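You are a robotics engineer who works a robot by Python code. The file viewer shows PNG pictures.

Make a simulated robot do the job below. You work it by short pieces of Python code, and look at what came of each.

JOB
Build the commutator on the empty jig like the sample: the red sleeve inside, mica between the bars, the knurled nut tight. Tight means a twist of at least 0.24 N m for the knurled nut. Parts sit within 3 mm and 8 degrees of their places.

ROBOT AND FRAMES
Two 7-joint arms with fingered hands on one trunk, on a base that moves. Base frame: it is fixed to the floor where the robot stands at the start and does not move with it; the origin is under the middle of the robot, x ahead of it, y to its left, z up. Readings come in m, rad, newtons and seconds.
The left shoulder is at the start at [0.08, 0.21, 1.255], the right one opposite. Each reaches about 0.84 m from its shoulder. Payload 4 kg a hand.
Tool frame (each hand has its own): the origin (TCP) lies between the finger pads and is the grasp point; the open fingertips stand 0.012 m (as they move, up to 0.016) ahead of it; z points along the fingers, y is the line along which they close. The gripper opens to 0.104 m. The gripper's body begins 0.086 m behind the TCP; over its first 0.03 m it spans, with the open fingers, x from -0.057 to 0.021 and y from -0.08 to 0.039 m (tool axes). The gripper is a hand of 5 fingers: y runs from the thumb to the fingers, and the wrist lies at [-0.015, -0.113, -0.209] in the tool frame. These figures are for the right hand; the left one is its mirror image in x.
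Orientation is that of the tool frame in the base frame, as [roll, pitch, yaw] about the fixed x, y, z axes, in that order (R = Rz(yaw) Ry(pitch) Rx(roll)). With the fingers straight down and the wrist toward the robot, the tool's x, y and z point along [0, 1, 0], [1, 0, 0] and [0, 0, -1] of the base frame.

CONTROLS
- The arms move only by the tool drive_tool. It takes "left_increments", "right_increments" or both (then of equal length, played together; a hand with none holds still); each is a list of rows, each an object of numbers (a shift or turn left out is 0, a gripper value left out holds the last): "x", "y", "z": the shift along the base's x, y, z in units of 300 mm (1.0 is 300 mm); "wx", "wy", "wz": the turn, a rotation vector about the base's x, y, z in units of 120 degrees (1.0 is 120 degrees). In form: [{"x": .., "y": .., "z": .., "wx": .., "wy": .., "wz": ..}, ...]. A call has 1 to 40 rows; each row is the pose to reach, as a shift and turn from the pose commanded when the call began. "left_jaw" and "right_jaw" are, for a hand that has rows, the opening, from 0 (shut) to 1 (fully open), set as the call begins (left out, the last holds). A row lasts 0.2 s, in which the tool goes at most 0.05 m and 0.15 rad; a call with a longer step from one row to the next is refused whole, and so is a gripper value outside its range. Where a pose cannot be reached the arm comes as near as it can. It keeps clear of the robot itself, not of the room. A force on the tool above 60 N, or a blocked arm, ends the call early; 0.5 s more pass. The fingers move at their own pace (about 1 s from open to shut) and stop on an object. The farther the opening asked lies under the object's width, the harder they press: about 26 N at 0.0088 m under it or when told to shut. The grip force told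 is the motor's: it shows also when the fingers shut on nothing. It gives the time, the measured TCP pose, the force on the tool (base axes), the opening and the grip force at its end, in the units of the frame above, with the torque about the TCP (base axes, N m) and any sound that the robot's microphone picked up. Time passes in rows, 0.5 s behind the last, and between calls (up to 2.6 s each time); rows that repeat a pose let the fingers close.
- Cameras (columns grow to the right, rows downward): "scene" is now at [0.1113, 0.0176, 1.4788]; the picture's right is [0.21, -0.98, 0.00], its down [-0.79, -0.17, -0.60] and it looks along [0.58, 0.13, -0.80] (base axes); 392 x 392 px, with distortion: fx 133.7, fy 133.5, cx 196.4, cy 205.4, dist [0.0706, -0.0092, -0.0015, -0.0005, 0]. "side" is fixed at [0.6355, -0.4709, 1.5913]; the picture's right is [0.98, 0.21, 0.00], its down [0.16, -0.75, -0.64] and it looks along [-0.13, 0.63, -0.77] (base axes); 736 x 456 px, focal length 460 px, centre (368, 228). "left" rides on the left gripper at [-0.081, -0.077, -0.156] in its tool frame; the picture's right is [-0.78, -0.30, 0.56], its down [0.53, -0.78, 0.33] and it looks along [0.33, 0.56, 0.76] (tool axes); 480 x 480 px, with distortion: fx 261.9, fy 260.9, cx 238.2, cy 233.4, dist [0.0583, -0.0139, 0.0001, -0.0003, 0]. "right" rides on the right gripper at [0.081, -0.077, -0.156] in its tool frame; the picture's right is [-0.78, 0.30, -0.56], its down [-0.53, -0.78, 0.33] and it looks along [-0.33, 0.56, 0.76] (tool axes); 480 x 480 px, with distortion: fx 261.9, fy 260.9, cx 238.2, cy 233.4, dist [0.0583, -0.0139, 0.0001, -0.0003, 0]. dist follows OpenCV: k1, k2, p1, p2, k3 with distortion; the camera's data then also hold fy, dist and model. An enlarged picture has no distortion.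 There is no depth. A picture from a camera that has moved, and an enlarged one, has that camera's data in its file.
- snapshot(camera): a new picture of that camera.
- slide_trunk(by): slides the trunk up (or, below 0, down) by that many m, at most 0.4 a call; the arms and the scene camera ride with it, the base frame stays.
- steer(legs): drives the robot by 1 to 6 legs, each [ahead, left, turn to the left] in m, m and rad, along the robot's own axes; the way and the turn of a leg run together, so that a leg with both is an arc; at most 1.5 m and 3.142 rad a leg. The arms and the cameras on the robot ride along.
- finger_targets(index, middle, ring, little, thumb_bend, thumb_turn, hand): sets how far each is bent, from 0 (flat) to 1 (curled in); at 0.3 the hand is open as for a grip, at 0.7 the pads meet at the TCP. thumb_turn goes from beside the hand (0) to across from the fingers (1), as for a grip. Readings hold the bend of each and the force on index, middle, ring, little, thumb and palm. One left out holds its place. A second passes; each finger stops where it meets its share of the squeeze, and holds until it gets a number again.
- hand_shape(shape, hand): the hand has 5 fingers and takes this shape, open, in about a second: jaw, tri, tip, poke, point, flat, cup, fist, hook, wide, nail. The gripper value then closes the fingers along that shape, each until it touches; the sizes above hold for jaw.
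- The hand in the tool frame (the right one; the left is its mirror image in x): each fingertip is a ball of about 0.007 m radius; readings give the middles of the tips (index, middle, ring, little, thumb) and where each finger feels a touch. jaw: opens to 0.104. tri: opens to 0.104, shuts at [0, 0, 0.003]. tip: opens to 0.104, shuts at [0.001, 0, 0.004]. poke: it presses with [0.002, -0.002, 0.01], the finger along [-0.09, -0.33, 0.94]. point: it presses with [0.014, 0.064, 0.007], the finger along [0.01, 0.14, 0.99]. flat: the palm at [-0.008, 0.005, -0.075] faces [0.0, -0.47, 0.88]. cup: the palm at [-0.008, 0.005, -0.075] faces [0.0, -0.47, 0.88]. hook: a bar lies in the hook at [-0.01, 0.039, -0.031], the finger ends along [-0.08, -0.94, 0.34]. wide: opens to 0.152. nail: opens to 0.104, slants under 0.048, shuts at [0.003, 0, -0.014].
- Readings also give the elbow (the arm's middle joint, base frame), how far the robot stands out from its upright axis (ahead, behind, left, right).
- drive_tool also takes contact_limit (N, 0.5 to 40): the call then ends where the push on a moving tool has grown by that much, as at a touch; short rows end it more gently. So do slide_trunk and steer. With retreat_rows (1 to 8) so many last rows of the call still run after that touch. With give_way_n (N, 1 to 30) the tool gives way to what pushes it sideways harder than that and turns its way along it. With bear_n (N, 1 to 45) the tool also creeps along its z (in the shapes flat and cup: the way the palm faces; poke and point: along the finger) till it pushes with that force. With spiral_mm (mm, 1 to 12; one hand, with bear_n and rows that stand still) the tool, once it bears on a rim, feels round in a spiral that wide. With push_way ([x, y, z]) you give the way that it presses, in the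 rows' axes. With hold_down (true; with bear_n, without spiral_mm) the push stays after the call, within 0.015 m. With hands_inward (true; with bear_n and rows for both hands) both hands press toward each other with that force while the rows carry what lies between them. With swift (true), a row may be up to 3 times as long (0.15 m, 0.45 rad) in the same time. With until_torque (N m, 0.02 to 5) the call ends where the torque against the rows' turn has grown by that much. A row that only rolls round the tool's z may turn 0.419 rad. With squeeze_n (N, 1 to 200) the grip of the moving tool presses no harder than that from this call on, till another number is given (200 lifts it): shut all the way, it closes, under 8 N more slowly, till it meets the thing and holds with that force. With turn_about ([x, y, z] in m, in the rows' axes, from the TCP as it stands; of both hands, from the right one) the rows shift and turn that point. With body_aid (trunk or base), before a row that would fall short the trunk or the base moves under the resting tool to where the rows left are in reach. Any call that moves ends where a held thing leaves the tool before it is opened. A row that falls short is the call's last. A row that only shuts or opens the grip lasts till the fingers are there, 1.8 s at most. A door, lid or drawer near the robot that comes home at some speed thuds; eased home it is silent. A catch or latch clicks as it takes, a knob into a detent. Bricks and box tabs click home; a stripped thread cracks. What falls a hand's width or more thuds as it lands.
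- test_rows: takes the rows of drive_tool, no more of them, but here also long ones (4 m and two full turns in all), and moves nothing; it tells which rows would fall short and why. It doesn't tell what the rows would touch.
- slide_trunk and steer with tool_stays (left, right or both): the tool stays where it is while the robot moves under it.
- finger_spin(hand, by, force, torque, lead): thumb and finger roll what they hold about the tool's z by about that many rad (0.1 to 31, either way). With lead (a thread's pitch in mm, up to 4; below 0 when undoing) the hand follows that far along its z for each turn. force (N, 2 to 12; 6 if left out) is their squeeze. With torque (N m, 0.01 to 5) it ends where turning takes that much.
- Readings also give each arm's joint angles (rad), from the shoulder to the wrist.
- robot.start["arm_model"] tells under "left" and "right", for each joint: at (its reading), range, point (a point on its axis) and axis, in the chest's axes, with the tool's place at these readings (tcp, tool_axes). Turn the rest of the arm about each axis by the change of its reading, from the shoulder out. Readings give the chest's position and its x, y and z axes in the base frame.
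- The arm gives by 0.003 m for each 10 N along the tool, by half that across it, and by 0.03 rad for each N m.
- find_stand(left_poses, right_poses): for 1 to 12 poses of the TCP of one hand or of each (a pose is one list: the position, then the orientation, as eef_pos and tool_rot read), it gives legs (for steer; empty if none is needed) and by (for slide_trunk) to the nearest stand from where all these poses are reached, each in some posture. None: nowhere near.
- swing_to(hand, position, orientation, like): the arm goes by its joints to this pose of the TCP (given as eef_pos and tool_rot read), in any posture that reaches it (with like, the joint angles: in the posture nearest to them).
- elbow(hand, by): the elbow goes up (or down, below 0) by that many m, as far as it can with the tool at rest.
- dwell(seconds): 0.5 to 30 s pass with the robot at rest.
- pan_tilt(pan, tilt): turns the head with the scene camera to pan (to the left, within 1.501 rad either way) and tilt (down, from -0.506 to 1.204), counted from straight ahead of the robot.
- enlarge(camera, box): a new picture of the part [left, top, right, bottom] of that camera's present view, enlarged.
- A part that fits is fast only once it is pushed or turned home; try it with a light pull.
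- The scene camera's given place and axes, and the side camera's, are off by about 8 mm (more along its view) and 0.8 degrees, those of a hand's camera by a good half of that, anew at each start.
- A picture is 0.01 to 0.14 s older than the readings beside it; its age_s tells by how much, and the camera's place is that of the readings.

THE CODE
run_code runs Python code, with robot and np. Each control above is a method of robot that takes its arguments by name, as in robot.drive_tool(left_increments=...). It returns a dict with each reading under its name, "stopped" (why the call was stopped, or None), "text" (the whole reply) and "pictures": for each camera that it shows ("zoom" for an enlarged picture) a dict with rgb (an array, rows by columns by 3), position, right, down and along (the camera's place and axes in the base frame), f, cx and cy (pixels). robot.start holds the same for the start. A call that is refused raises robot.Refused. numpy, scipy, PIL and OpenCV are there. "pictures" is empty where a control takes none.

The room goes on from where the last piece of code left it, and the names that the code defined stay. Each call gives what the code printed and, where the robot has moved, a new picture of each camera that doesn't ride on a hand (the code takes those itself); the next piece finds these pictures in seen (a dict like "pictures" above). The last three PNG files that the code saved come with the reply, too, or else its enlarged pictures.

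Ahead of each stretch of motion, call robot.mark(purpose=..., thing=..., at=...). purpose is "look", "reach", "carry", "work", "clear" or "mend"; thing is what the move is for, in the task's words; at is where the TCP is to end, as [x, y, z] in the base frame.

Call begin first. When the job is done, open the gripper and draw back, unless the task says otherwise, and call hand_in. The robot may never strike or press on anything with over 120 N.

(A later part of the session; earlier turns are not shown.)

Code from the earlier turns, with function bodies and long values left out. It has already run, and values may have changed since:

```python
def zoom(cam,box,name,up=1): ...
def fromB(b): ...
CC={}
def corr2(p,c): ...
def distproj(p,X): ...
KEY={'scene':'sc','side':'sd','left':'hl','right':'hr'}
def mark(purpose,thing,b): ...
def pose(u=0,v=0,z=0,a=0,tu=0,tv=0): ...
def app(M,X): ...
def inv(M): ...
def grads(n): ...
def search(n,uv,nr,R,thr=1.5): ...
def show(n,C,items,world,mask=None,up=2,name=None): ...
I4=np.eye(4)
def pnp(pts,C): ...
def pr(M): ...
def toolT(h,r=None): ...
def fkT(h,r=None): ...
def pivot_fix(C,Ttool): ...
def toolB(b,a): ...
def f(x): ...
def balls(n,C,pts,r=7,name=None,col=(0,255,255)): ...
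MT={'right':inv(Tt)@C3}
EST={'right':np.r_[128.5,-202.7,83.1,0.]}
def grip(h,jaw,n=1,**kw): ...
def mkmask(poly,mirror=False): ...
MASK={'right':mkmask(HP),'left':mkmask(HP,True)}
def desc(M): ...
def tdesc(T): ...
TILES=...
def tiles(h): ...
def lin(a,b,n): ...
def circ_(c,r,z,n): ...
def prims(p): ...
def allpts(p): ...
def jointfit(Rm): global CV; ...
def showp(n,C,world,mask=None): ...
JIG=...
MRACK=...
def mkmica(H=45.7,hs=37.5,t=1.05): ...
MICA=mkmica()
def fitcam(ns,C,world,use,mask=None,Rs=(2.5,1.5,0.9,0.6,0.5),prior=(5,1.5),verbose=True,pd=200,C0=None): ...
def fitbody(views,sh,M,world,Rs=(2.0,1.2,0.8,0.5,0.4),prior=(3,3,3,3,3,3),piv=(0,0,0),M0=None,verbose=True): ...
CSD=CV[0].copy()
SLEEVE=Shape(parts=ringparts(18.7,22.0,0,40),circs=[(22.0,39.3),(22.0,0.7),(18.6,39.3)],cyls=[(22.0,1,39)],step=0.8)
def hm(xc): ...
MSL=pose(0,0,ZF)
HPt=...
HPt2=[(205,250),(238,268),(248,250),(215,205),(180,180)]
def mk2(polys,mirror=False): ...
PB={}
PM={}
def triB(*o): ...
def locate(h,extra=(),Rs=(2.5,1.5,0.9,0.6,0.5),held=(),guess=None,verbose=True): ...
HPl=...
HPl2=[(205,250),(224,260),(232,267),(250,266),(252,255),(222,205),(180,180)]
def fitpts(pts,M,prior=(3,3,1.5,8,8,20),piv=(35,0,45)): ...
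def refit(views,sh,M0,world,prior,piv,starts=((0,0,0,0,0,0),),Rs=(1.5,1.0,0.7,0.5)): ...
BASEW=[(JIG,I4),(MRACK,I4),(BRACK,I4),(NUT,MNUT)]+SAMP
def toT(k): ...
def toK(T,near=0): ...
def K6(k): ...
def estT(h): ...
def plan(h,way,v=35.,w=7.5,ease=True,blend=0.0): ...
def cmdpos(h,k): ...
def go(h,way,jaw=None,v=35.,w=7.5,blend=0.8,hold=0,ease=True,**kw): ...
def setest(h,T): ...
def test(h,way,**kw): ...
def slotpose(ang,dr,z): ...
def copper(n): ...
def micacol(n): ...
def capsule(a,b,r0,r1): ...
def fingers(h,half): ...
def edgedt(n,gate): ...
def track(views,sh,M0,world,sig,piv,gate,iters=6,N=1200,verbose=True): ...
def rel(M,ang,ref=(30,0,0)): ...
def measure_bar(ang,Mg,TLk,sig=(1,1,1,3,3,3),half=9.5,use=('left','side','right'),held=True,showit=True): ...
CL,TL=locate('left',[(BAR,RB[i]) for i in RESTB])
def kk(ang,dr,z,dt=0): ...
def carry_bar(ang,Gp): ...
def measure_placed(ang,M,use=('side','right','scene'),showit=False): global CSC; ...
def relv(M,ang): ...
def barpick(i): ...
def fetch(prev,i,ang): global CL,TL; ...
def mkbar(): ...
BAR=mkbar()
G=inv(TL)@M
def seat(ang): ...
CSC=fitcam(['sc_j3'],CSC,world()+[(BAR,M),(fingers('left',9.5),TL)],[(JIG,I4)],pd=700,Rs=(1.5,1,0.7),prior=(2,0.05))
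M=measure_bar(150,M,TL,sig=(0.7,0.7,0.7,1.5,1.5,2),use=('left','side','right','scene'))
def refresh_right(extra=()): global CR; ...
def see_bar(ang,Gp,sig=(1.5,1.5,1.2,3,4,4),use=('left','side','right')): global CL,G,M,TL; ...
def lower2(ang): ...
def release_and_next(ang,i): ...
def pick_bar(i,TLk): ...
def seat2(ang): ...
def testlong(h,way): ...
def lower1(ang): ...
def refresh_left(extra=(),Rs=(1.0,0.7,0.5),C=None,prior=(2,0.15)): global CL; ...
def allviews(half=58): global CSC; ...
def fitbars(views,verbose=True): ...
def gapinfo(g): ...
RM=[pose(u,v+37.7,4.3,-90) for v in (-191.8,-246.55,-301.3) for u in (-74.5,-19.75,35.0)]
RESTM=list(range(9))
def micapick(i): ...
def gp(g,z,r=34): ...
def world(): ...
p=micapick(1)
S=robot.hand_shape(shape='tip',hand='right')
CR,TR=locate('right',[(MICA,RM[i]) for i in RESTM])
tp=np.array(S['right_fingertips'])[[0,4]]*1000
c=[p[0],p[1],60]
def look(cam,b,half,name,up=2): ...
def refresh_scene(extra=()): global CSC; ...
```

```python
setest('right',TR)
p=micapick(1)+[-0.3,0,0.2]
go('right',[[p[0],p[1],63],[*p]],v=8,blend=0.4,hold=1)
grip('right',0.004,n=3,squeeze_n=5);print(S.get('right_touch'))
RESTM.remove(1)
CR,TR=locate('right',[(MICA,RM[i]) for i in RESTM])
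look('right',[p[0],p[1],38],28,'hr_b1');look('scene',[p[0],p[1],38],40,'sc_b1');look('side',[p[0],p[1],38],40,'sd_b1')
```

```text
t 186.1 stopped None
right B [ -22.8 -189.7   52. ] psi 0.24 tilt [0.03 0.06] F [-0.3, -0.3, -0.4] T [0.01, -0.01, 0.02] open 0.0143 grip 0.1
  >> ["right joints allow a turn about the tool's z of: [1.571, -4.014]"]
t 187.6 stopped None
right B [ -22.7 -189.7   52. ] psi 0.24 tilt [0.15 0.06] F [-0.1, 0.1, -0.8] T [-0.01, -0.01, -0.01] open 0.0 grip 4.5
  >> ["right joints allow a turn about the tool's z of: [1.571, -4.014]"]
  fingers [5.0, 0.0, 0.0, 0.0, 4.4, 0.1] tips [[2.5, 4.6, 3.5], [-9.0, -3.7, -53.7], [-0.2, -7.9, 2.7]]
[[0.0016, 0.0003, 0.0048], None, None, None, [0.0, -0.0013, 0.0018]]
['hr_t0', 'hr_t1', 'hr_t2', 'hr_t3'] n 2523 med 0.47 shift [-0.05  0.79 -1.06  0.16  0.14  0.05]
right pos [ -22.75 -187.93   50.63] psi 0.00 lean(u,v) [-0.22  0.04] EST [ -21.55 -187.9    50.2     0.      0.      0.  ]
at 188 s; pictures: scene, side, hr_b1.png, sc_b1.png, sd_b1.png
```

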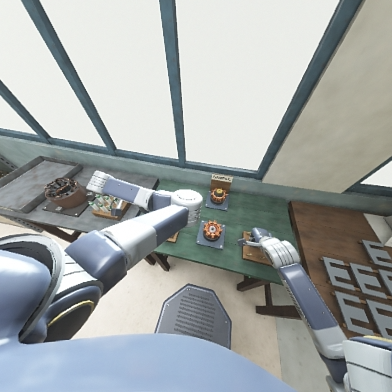

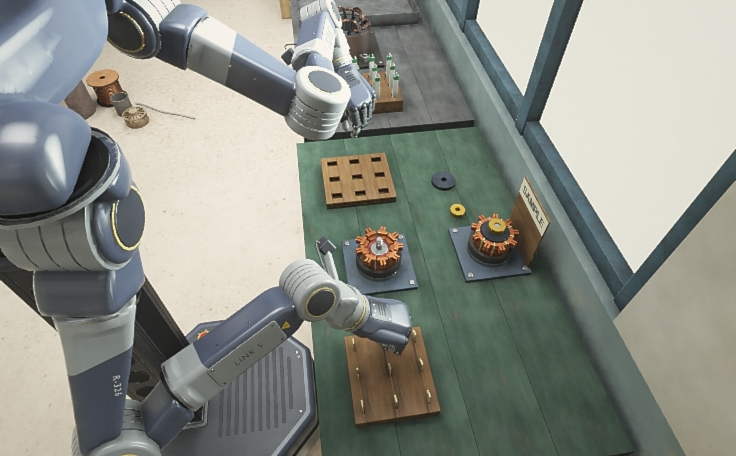

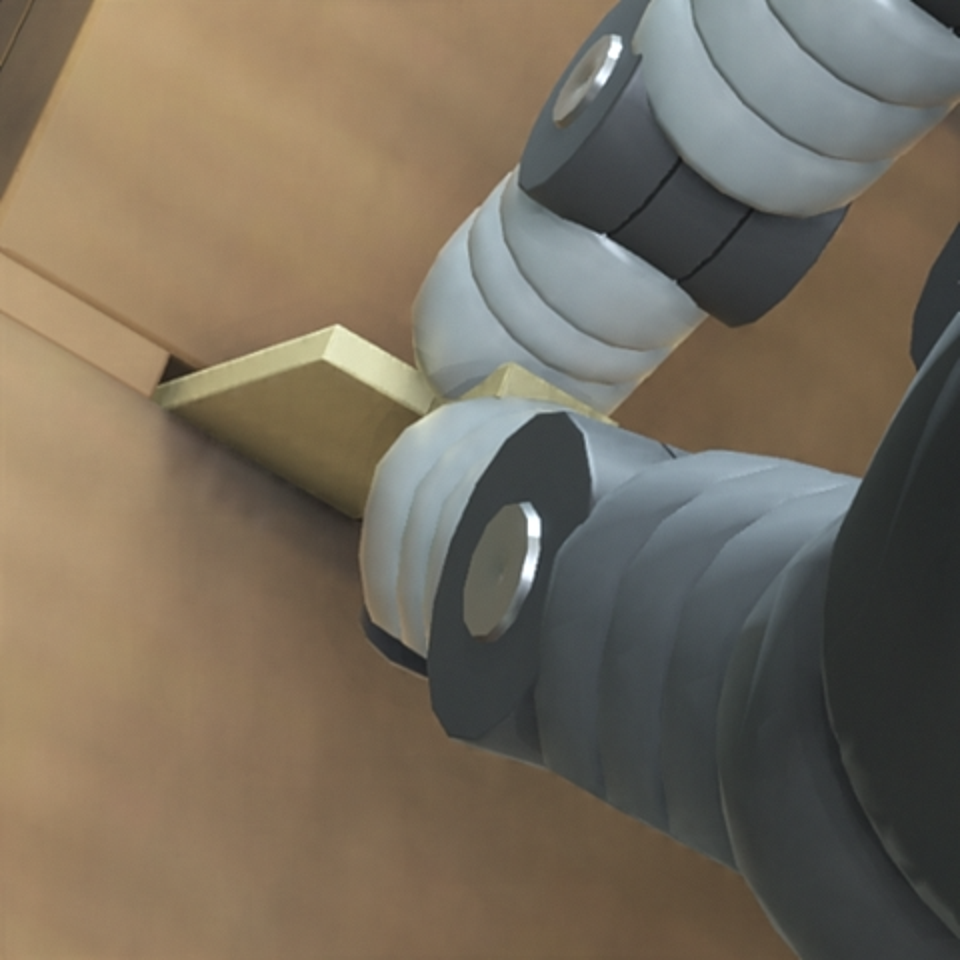

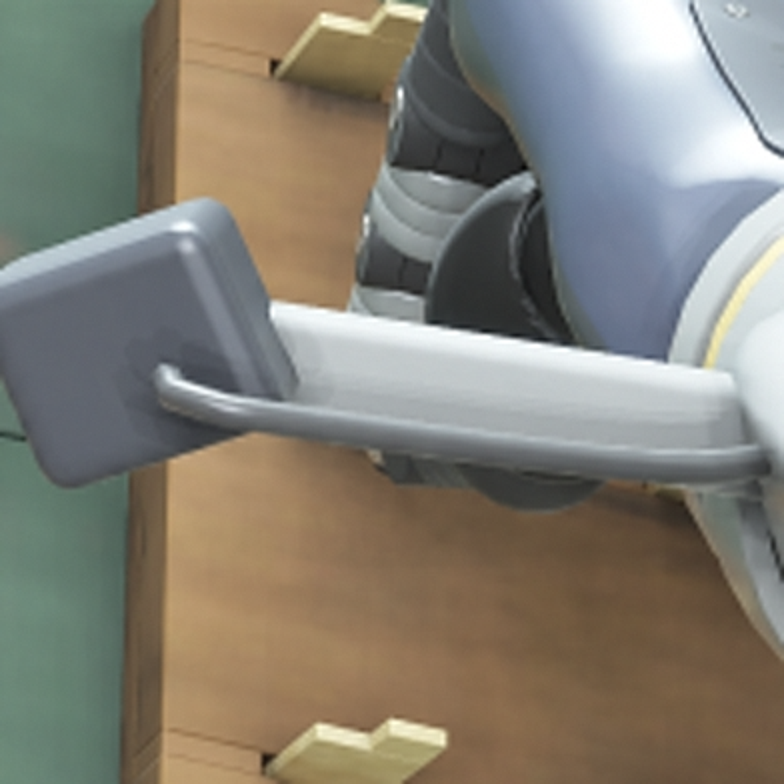

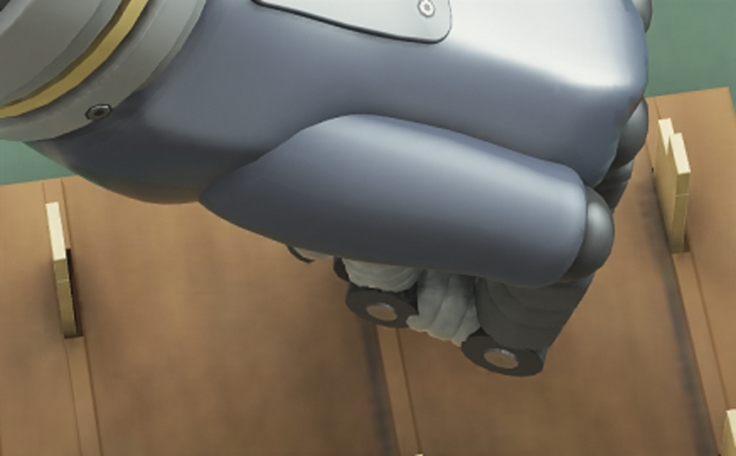

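```python
setest('right',TR)
GM0=inv(toT(K6([0,0,0,0])))@(pose(-0.8,0,-3.5)@pose(0,0,0,-90)@pose(-34,0,-42.5))
GAP={g:gapinfo(g) for g in range(10,360,40)}
def gappose(g,dr,z,dt=0):
    t,y,w=GAP[g];return pose(0,0,z,g)@pose(30,t+dt,0,y)@pose(dr-30,0,0)
def carry_mica(g,Gp,near):
    k=toK(gappose(g,7,82)@inv(Gp),near);e=EST['right']
    up=k.copy();up[2]=138;mid=(e+up)/2;mid[2]=138
    way=[np.r_[e[:2],70,e[3:]],np.r_[e[:2],105,e[3:]],mid,up,k]
    n_,t_=test('right',way,v=26,blend=0.8)
    if 'every row' not in t_: print(t_);raise SystemExit
    mark('carry','mica',toK(gappose(g,0,36.5)@inv(Gp),near)[:3])
    go('right',way,v=26,blend=0.8,hold=2 if abs(near-e[3])>90 else 1)
def relm(M,g):
    A=inv(gappose(g,0,0))@M;z=A[:3,2];return np.r_[app(A,[30,0,0])-[30,0,0],np.degrees(np.arctan2(A[1,0],A[0,0])),np.degrees(z[:2])]
def measure_mica(g,Mg,Tk,sig,use,showit=True):
    c=app(Mg,[30,0,20]);views=[]
    for cam,n_,C_,hf in [('right','hr_p',CR,30),('left','hl_p',CL,36),('side','sd_p',CSD,38),('scene','sc_p',CSC,40)]:
        if cam in use and look(cam,c,hf,n_) is not None: views.append((n_,C_,None))
    Wl=[(JIG,I4),(SLEEVE,MSL)]+[(BAR,m) for m in PB.values()]+[(MICA,m) for a,m in PM.items() if a!=g]+([(fingers('right',6.3),Tk)] if Tk is not None else [])
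    M=track(views,MICA,Mg,Wl,sig,(34,0,42),micacol);print('MICA dr,dt,z,yaw,lean r,t',relm(M,g).round(2))
    if showit:
        for n_,C_,m_ in views: show(n_,C_,[(MICA,M,(255,0,255))],Wl+[(MICA,M)],m_)
    return M
def see_mica(g,Gp,sig=(1.2,1.2,1.0,5,4,7),use=('right','left','side')):
    global CR,TR,G,M
    CR,TR=locate('right',[(BAR,m) for m in PB.values()],held=[(MICA,estT('right')@Gp)]);setest('right',TR)
    ex=[(MICA,TR@Gp),(fingers('right',6.3),TR)]
    if 'left' in use: refresh_left(ex)
    if 'scene' in use: refresh_scene(ex)
    M=measure_mica(g,TR@Gp,TR,sig,use);G=inv(TR)@M
    print(' G',toK(inv(G),90).round(2),'fingers',S['right_finger forces'])
carry_mica(290,GM0,20)
see_mica(290,GM0)
```

```text
t 190.4 stopped None
right B [ 14.4 -40.  127.4] psi 20.0 tilt [-0.27 -0.04] F [-0.6, 0.4, -0.4] T [0.02, 0.02, -0.04] open 0.0 grip 5.3
  >> ["right joints allow a turn about the tool's z of: [0.873, -3.665]"]
['hr_t0', 'hr_t1', 'hr_t2', 'hr_t3'] n 7850 med 0.73 shift [-1.32  2.11  0.44 -0.16 -0.16 -0.  ]
right pos [ 13.19 -39.07 126.34] psi 20.07 lean(u,v) [0.22 0.  ] EST [ 14.83 -38.23 128.    20.11   0.     0.  ]
 left cam moved [-0.4   0.07  0.02]
 track [ 0.46  0.12 -0.12 -7.1  -3.24  5.02] cost 278.0 of 691
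 body n [166, 289, 148] med 0.71 change [ 0.43  0.17 -0.03 -7.14 -3.14  5.19]
MICA dr,dt,z,yaw,lean r,t [10.14 -7.31 80.52  5.35 -3.37  7.17]
 G [33.83  0.15 46.1  84.8   3.45 -6.98] fingers [4.7, 0.1, 0.1, 0.0, 4.7, 0.0]
at 190 s; pictures: scene, side, hr_p.png, hl_p.png, sd_p.png
```

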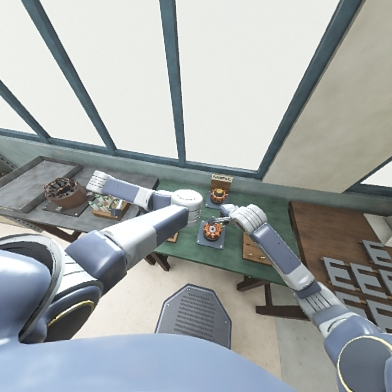

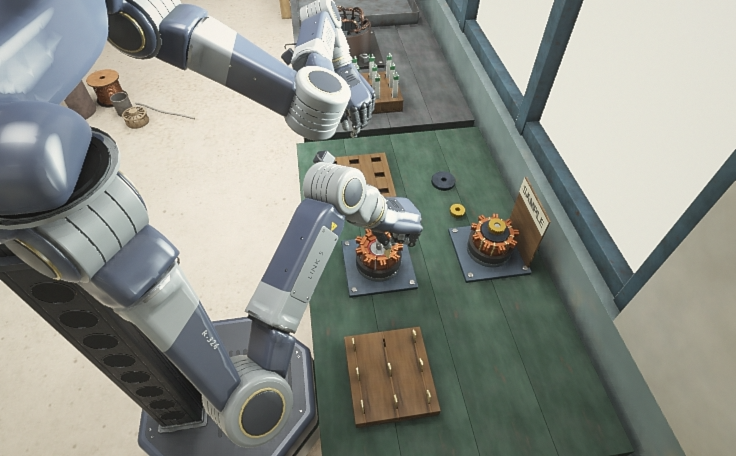

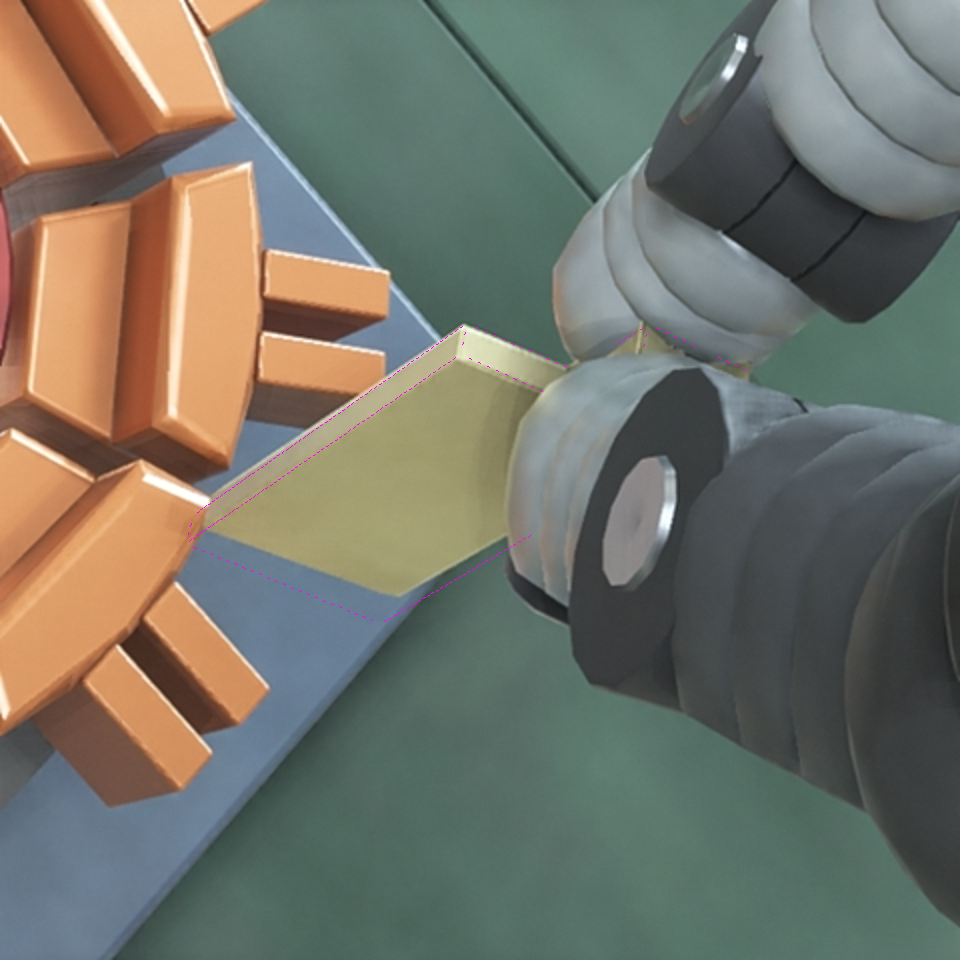

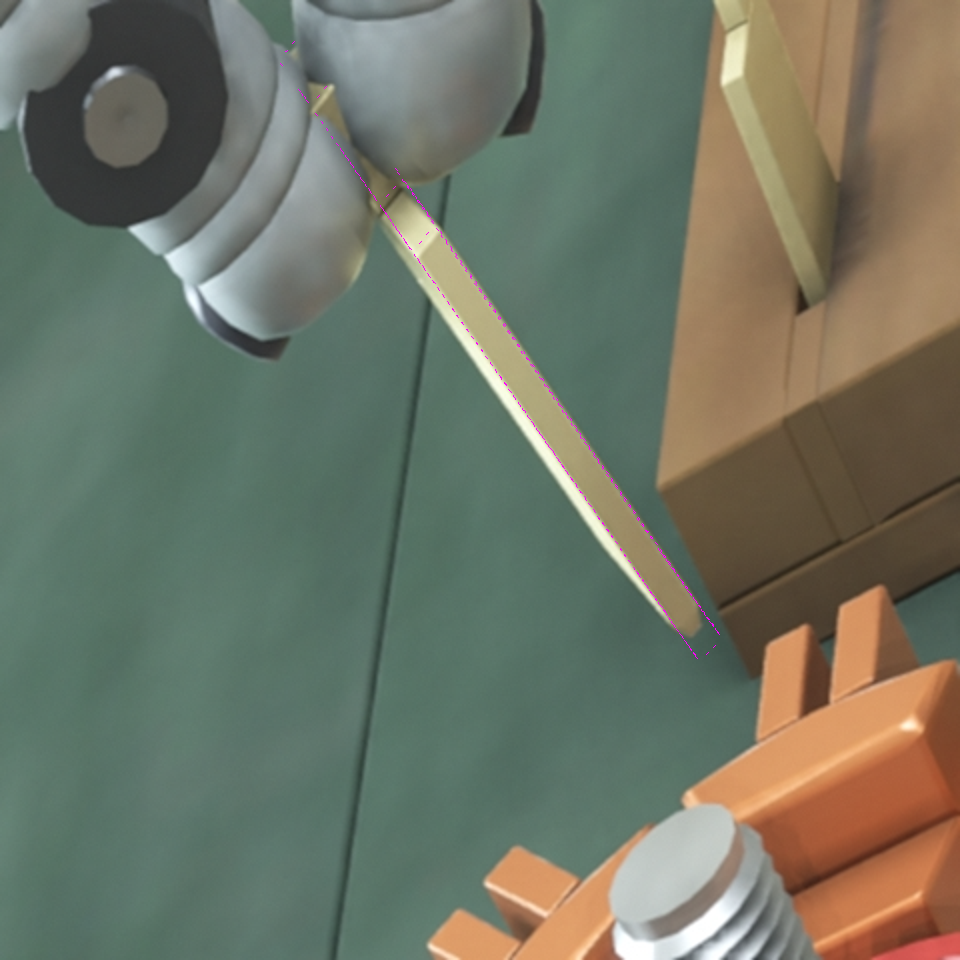

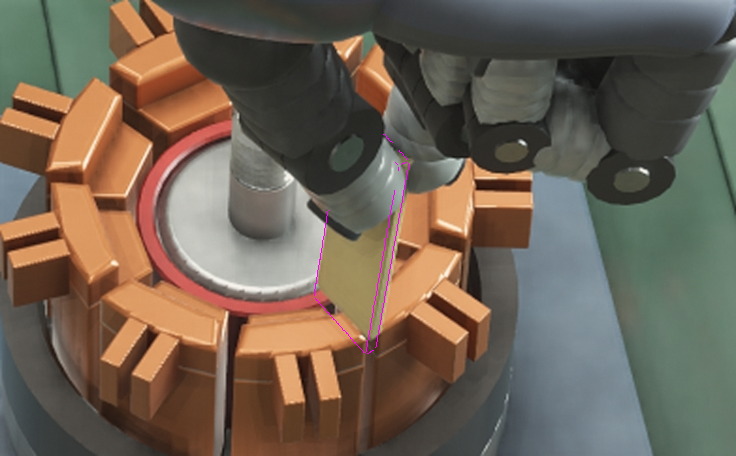

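```python
import inspect
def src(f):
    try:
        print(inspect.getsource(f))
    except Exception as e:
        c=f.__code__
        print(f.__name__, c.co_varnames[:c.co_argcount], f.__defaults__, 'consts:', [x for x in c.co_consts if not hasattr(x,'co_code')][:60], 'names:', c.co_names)
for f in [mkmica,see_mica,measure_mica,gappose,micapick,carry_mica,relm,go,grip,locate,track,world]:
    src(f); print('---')
print(GM0, RM, RESTM)
```

```text
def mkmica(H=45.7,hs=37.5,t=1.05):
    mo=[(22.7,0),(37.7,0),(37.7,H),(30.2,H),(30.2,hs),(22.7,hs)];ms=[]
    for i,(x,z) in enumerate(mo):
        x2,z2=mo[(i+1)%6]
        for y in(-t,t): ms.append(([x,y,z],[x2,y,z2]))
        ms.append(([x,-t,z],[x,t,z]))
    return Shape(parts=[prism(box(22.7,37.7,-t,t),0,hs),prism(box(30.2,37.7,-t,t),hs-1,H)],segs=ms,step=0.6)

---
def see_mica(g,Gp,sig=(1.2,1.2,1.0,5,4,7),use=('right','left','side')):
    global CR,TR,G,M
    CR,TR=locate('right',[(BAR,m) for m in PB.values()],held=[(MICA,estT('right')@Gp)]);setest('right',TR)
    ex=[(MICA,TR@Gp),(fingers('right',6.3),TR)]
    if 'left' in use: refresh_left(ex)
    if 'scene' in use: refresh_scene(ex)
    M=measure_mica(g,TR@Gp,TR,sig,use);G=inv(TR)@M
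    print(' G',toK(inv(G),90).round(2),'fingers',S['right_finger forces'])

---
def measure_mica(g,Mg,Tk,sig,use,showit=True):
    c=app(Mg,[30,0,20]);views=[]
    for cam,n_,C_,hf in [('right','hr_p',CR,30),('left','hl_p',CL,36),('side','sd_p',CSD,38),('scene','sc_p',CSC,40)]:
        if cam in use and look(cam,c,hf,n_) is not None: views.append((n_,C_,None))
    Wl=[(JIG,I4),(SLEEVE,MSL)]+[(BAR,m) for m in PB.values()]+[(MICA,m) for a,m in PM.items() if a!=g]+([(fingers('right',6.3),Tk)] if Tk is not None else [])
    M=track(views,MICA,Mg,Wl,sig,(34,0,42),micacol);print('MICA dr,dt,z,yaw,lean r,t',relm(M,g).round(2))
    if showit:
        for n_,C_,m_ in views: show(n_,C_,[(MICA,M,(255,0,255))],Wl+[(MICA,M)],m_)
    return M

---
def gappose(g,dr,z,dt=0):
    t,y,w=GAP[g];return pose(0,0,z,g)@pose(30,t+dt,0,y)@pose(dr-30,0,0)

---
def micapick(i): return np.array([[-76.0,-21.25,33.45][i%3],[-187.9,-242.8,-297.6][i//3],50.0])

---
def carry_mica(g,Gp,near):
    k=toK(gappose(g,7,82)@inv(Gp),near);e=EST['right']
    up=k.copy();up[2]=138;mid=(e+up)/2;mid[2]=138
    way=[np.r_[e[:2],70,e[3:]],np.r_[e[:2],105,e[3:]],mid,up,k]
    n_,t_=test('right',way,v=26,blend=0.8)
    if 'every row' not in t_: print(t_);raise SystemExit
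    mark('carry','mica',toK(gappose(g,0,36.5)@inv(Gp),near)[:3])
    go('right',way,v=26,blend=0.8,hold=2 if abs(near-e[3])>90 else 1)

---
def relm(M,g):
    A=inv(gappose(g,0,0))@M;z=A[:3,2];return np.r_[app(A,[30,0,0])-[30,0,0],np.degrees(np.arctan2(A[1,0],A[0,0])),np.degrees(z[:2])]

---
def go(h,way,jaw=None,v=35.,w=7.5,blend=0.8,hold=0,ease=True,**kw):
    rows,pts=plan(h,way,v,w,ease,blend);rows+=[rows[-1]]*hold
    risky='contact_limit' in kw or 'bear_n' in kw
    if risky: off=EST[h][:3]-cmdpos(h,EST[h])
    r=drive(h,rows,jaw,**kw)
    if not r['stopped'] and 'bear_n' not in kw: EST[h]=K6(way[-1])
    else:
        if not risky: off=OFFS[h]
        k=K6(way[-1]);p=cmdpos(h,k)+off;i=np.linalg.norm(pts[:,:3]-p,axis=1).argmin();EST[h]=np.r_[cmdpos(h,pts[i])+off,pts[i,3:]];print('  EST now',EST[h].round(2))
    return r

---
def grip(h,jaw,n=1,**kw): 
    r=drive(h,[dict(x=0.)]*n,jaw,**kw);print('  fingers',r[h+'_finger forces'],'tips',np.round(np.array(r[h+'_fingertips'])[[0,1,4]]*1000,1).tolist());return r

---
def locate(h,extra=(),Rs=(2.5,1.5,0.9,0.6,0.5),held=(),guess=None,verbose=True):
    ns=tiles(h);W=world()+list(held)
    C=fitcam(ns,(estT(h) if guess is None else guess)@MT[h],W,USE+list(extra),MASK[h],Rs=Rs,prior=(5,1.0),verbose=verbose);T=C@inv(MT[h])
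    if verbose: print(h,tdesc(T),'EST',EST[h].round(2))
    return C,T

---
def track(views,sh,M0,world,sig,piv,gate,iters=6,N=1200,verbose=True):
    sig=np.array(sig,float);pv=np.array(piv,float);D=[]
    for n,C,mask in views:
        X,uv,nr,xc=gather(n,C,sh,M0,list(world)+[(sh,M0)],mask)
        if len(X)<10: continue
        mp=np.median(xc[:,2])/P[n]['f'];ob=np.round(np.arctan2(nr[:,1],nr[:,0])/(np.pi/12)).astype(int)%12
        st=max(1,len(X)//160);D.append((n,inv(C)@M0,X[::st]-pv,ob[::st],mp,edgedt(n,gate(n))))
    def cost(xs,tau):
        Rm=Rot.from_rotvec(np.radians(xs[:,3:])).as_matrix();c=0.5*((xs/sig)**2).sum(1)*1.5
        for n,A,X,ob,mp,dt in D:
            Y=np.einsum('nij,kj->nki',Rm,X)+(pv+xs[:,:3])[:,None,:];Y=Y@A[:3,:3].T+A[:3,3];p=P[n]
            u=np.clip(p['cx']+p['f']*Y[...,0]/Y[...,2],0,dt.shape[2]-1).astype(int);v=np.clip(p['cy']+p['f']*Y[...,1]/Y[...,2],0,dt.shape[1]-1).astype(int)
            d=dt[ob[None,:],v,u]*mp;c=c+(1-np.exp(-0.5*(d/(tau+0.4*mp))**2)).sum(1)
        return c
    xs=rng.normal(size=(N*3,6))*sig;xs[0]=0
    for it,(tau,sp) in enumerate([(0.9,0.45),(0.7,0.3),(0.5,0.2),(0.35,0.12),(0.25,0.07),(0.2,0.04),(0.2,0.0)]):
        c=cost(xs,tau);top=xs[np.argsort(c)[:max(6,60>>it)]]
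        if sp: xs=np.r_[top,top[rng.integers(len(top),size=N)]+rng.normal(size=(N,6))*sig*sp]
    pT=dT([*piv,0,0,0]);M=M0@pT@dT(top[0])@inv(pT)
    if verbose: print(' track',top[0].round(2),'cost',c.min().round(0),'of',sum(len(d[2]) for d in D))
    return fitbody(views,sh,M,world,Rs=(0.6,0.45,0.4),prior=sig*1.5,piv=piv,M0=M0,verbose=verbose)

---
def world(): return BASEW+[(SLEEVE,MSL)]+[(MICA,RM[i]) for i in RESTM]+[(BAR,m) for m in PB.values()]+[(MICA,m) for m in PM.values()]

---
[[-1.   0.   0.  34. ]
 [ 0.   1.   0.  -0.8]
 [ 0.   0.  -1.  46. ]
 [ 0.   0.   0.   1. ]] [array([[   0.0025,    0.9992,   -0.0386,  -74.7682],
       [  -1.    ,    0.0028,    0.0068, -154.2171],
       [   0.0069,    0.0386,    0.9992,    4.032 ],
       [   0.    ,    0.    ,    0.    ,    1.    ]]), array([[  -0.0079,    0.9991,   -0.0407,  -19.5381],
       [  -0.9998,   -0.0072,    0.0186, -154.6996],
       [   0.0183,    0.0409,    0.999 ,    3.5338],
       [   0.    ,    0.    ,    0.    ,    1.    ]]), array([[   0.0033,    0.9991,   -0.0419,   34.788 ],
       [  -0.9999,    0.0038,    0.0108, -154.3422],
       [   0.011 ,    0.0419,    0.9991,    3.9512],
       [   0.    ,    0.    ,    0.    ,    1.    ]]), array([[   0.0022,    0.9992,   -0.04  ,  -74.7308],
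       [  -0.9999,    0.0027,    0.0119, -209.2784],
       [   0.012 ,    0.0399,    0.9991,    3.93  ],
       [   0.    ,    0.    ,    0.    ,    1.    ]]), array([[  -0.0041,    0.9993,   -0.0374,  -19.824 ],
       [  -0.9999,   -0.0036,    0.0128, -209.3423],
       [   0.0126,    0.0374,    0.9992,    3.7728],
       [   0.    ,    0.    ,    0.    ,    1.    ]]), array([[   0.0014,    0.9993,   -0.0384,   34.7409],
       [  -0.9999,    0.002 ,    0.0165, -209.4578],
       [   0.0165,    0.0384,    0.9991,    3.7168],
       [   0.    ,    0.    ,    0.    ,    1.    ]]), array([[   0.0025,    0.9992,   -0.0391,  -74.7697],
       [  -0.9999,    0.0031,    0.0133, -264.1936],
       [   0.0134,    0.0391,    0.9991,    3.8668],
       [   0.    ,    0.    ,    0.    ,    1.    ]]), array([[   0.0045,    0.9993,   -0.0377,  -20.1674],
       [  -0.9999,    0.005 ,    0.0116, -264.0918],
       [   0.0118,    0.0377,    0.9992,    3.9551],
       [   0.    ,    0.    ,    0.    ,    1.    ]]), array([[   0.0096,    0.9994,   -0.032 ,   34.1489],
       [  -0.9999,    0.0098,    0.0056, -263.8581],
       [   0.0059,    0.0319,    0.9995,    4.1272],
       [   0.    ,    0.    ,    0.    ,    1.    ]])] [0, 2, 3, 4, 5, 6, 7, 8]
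at 190 s; pictures: none, as the robot has not moved
```

```python
DH=1.9
MICA=mkmica(45.7-DH,37.5-DH)
RM=[m@pose(0,0,DH) for m in RM]
GM0=GM0@pose(0,0,DH)
G=G@pose(0,0,DH)
print(GM0)
def measure_mica(g,Mg,Tk,sig,use,showit=True):
    c=app(Mg,[30,0,18]);views=[]
    for cam,n_,C_,hf in [('right','hr_p',CR,30),('left','hl_p',CL,36),('side','sd_p',CSD,38),('scene','sc_p',CSC,40)]:
        if cam in use and look(cam,c,hf,n_) is not None: views.append((n_,C_,None))
    Wl=[(JIG,I4),(SLEEVE,MSL)]+[(BAR,m) for m in PB.values()]+[(MICA,m) for a,m in PM.items() if a!=g]+([(fingers('right',6.3),Tk)] if Tk is not None else [])
    M=track(views,MICA,Mg,Wl,sig,(34,0,40),micacol);print('MICA dr,dt,z,yaw,lean r,t',relm(M,g).round(2))
    if showit:
        for n_,C_,m_ in views: show(n_,C_,[(MICA,M,(255,0,255))],Wl+[(MICA,M)],m_)
    return M
see_mica(290,G,sig=(0.8,0.8,0.8,2,2,5))
```

```text
[[-1.   0.   0.  34. ]
 [ 0.   1.   0.  -0.8]
 [ 0.   0.  -1.  44.1]
 [ 0.   0.   0.   1. ]]
['hr_t0', 'hr_t1', 'hr_t2', 'hr_t3'] n 7971 med 0.74 shift [-0.01  0.    0.    0.    0.    0.  ]
right pos [ 13.19 -39.07 126.33] psi 20.07 lean(u,v) [0.22 0.  ] EST [ 13.19 -39.07 126.34  20.07   0.07   0.21]
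 left cam moved [-0. -0.  0.]
 track [-0.05  0.39  0.05  0.8   0.5   3.17] cost 167.0 of 572
 body n [188, 223, 152] med 0.65 change [ 0.    0.57 -0.25  0.26  0.58  3.37]
MICA dr,dt,z,yaw,lean r,t [ 9.59 -6.64 82.11  8.62 -2.76  6.99]
 G [33.76 -0.38 44.44 81.46  2.84 -6.8 ] fingers [4.7, 0.1, 0.1, 0.0, 4.7, 0.0]
at 190 s; pictures: hr_p.png, hl_p.png, sd_p.png
```

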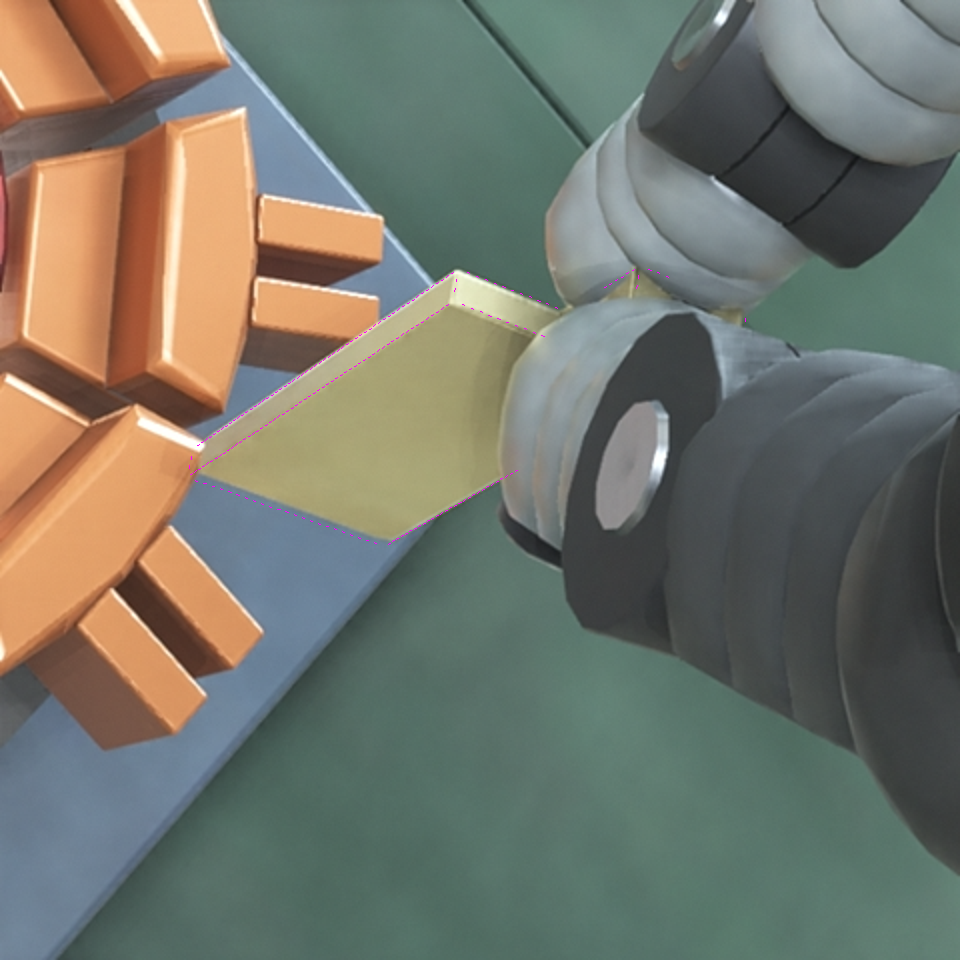

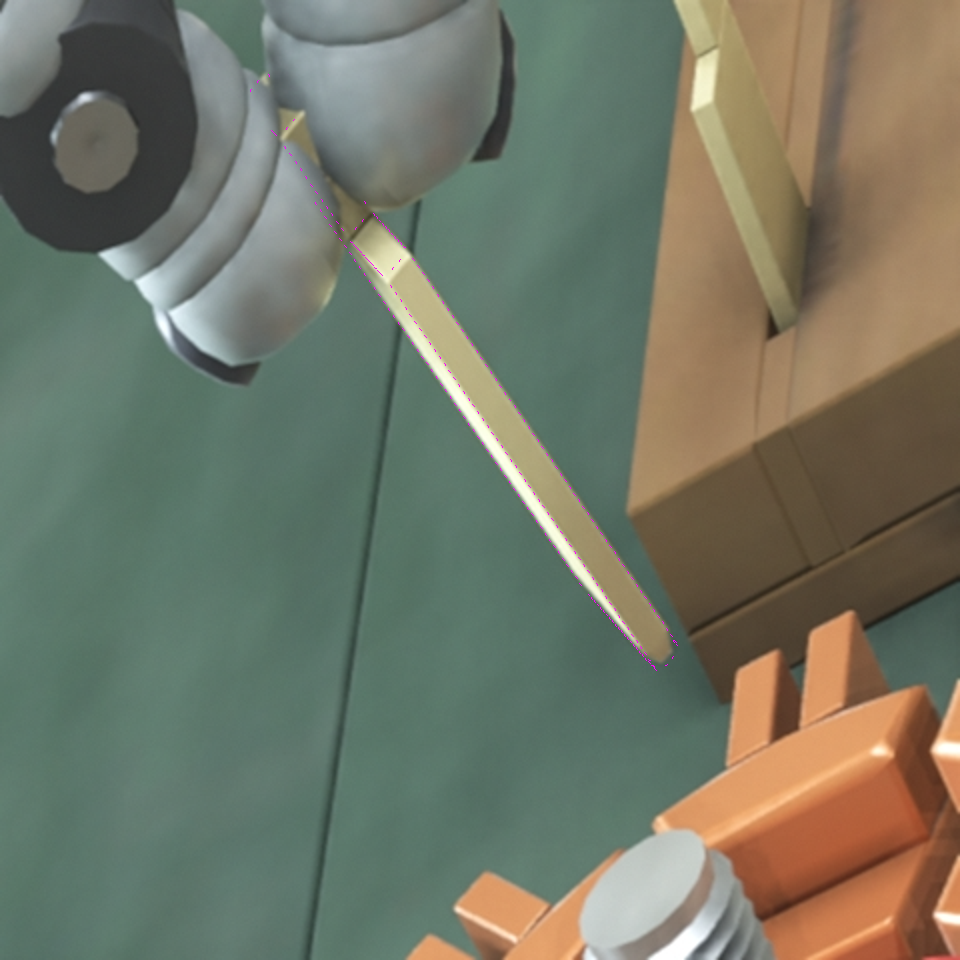

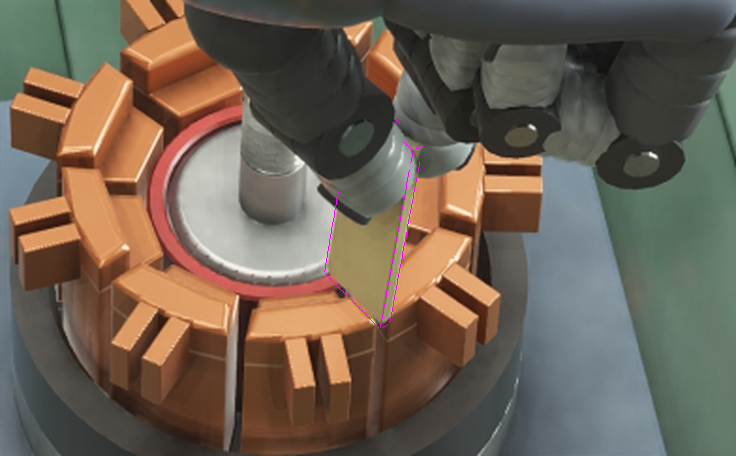

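```python
g=290
def kfor(g,dr,z,Gp=None,dt=0): return toK(gappose(g,dr,z,dt)@inv(G if Gp is None else Gp),EST['right'][3])
k=kfor(g,7,72.5);print(k.round(2),kfor(g,0,37.5).round(2))
print(test('right',[k,kfor(g,7,59),kfor(g,0,44),kfor(g,0,37.5)],v=10)[1][:300])
mark('carry','mica',kfor(g,0,37.5)[:3])
go('right',[k],v=6,w=4,hold=1)
see_mica(g,G,sig=(0.8,0.8,0.8,2,2,3))
```

```text
[ 13.64 -38.41 116.94  11.57   2.84  -6.8 ] [ 11.23 -31.84  81.94  11.57   2.84  -6.8 ]
every row is in reach
t 191.7 stopped None
right B [ 15.7 -37.3 119.2] psi 11.34 tilt [6.04 4.27] F [-1.4, -0.6, 0.6] T [0.0, -0.02, 0.02] open 0.0 grip 4.8
  >> ["right joints allow a turn about the tool's z of: [0.873, -4.014]"]
['hr_t0', 'hr_t1', 'hr_t2', 'hr_t3'] n 7678 med 0.68 shift [ 1.17 -2.2  -0.24  0.18  0.06  0.2 ]
right pos [ 15.3  -37.76 118.58] psi 11.32 lean(u,v) [-6.28 -4.3 ] EST [ 13.64 -38.41 116.94  11.57   2.84  -6.8 ]
 left cam moved [ 0.21  0.08 -0.18]
 track [-0.35 -0.36  0.24  0.42  0.26 -1.91] cost 180.0 of 612
 body n [173, 208, 121] med 0.53 change [-0.27 -0.34 -0.01  0.31  0.34 -2.45]
MICA dr,dt,z,yaw,lean r,t [ 6.4   2.04 74.16 -2.52  0.42 -0.57]
 G [34.   -0.02 44.46 83.93  2.46 -6.53] fingers [4.6, 0.1, 0.0, 0.0, 4.8, 0.1]
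at 192 s; pictures: scene, side, hr_p.png, hl_p.png, sd_p.png
```

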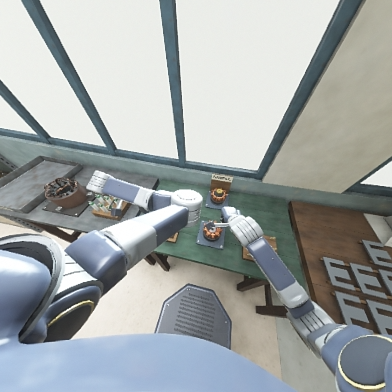

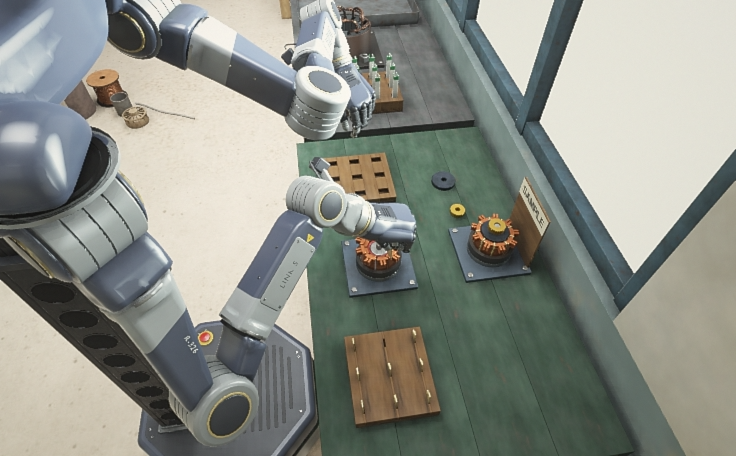

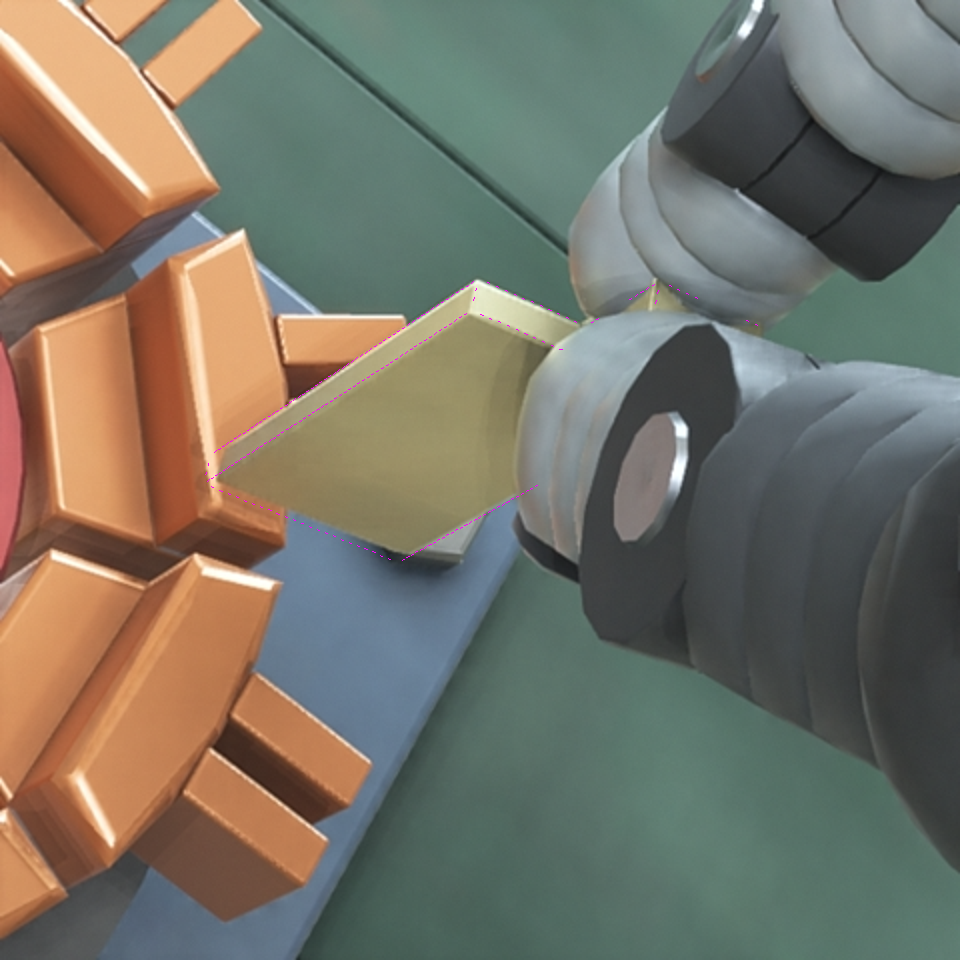

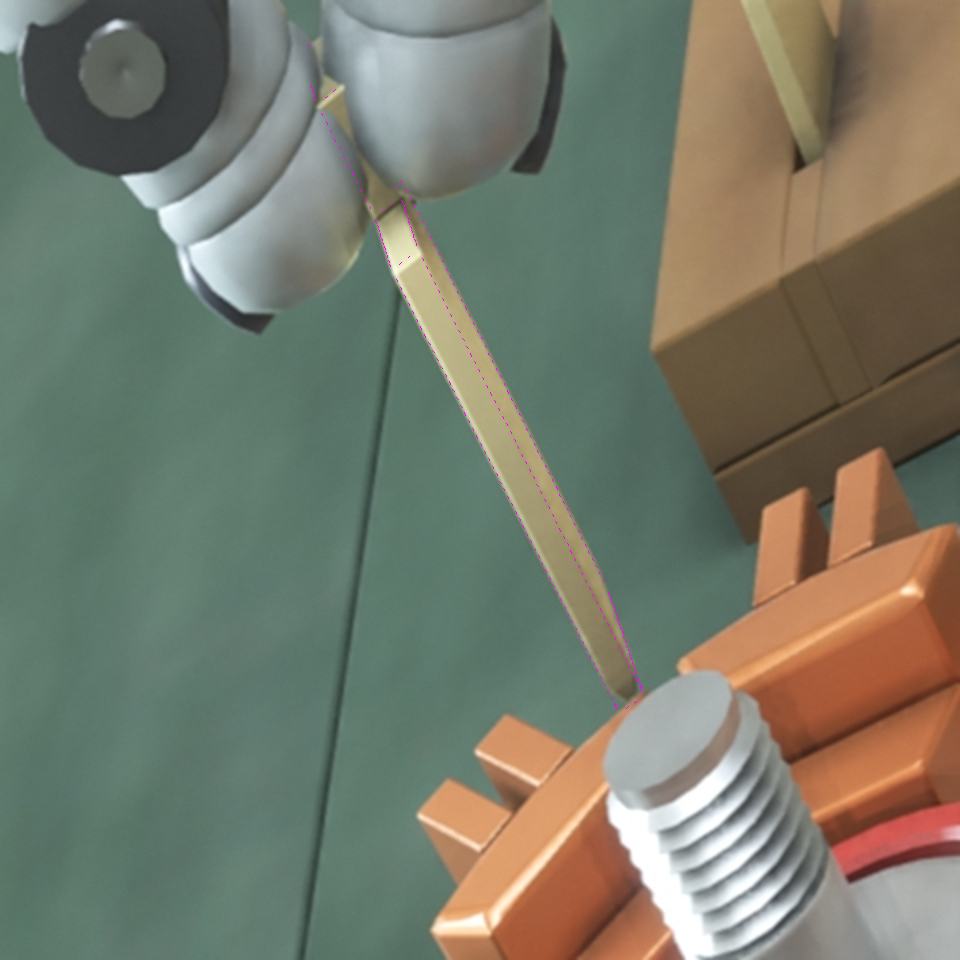

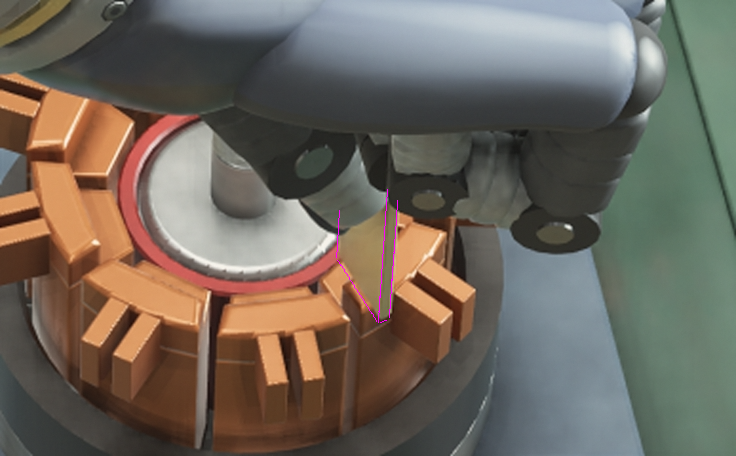

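```python
k=kfor(g,7,71.6);print(k.round(2))
go('right',[k],v=4,w=3,hold=1)
see_mica(g,G,sig=(0.6,0.6,0.6,1.5,1.5,2))
```

```text
[ 14.06 -38.51 116.06  14.04   2.46  -6.53]
t 192.6 stopped None
right B [ 13.6 -38.8 116.1] psi 14.12 tilt [5.64 3.92] F [-0.2, 1.2, -0.1] T [0.0, 0.05, -0.01] open 0.0 grip 5.2
  >> ["right joints allow a turn about the tool's z of: [0.873, -3.84]"]
['hr_t0', 'hr_t1', 'hr_t2', 'hr_t3'] n 7723 med 0.71 shift [-0.63  0.13  0.29  0.03 -0.09 -0.13]
right pos [ 13.96 -38.25 115.48] psi 14.05 lean(u,v) [-5.66 -3.96] EST [ 14.06 -38.51 116.06  14.04   2.46  -6.53]
 left cam moved [ 0.08 -0.05 -0.03]
 track [-0.36  0.09  0.29 -0.18 -0.36  2.01] cost 198.0 of 613
 body n [171, 284, 120] med 0.63 change [-0.2   0.12  0.05 -0.28  0.12  1.93]
MICA dr,dt,z,yaw,lean r,t [ 6.45 -0.27 71.08  2.08  0.11  0.34]
 G [34.18 -0.17 44.41 82.01  2.38 -6.83] fingers [4.7, 0.0, 0.0, 0.0, 4.6, 0.1]
at 193 s; pictures: scene, side, hr_p.png, hl_p.png, sd_p.png
```

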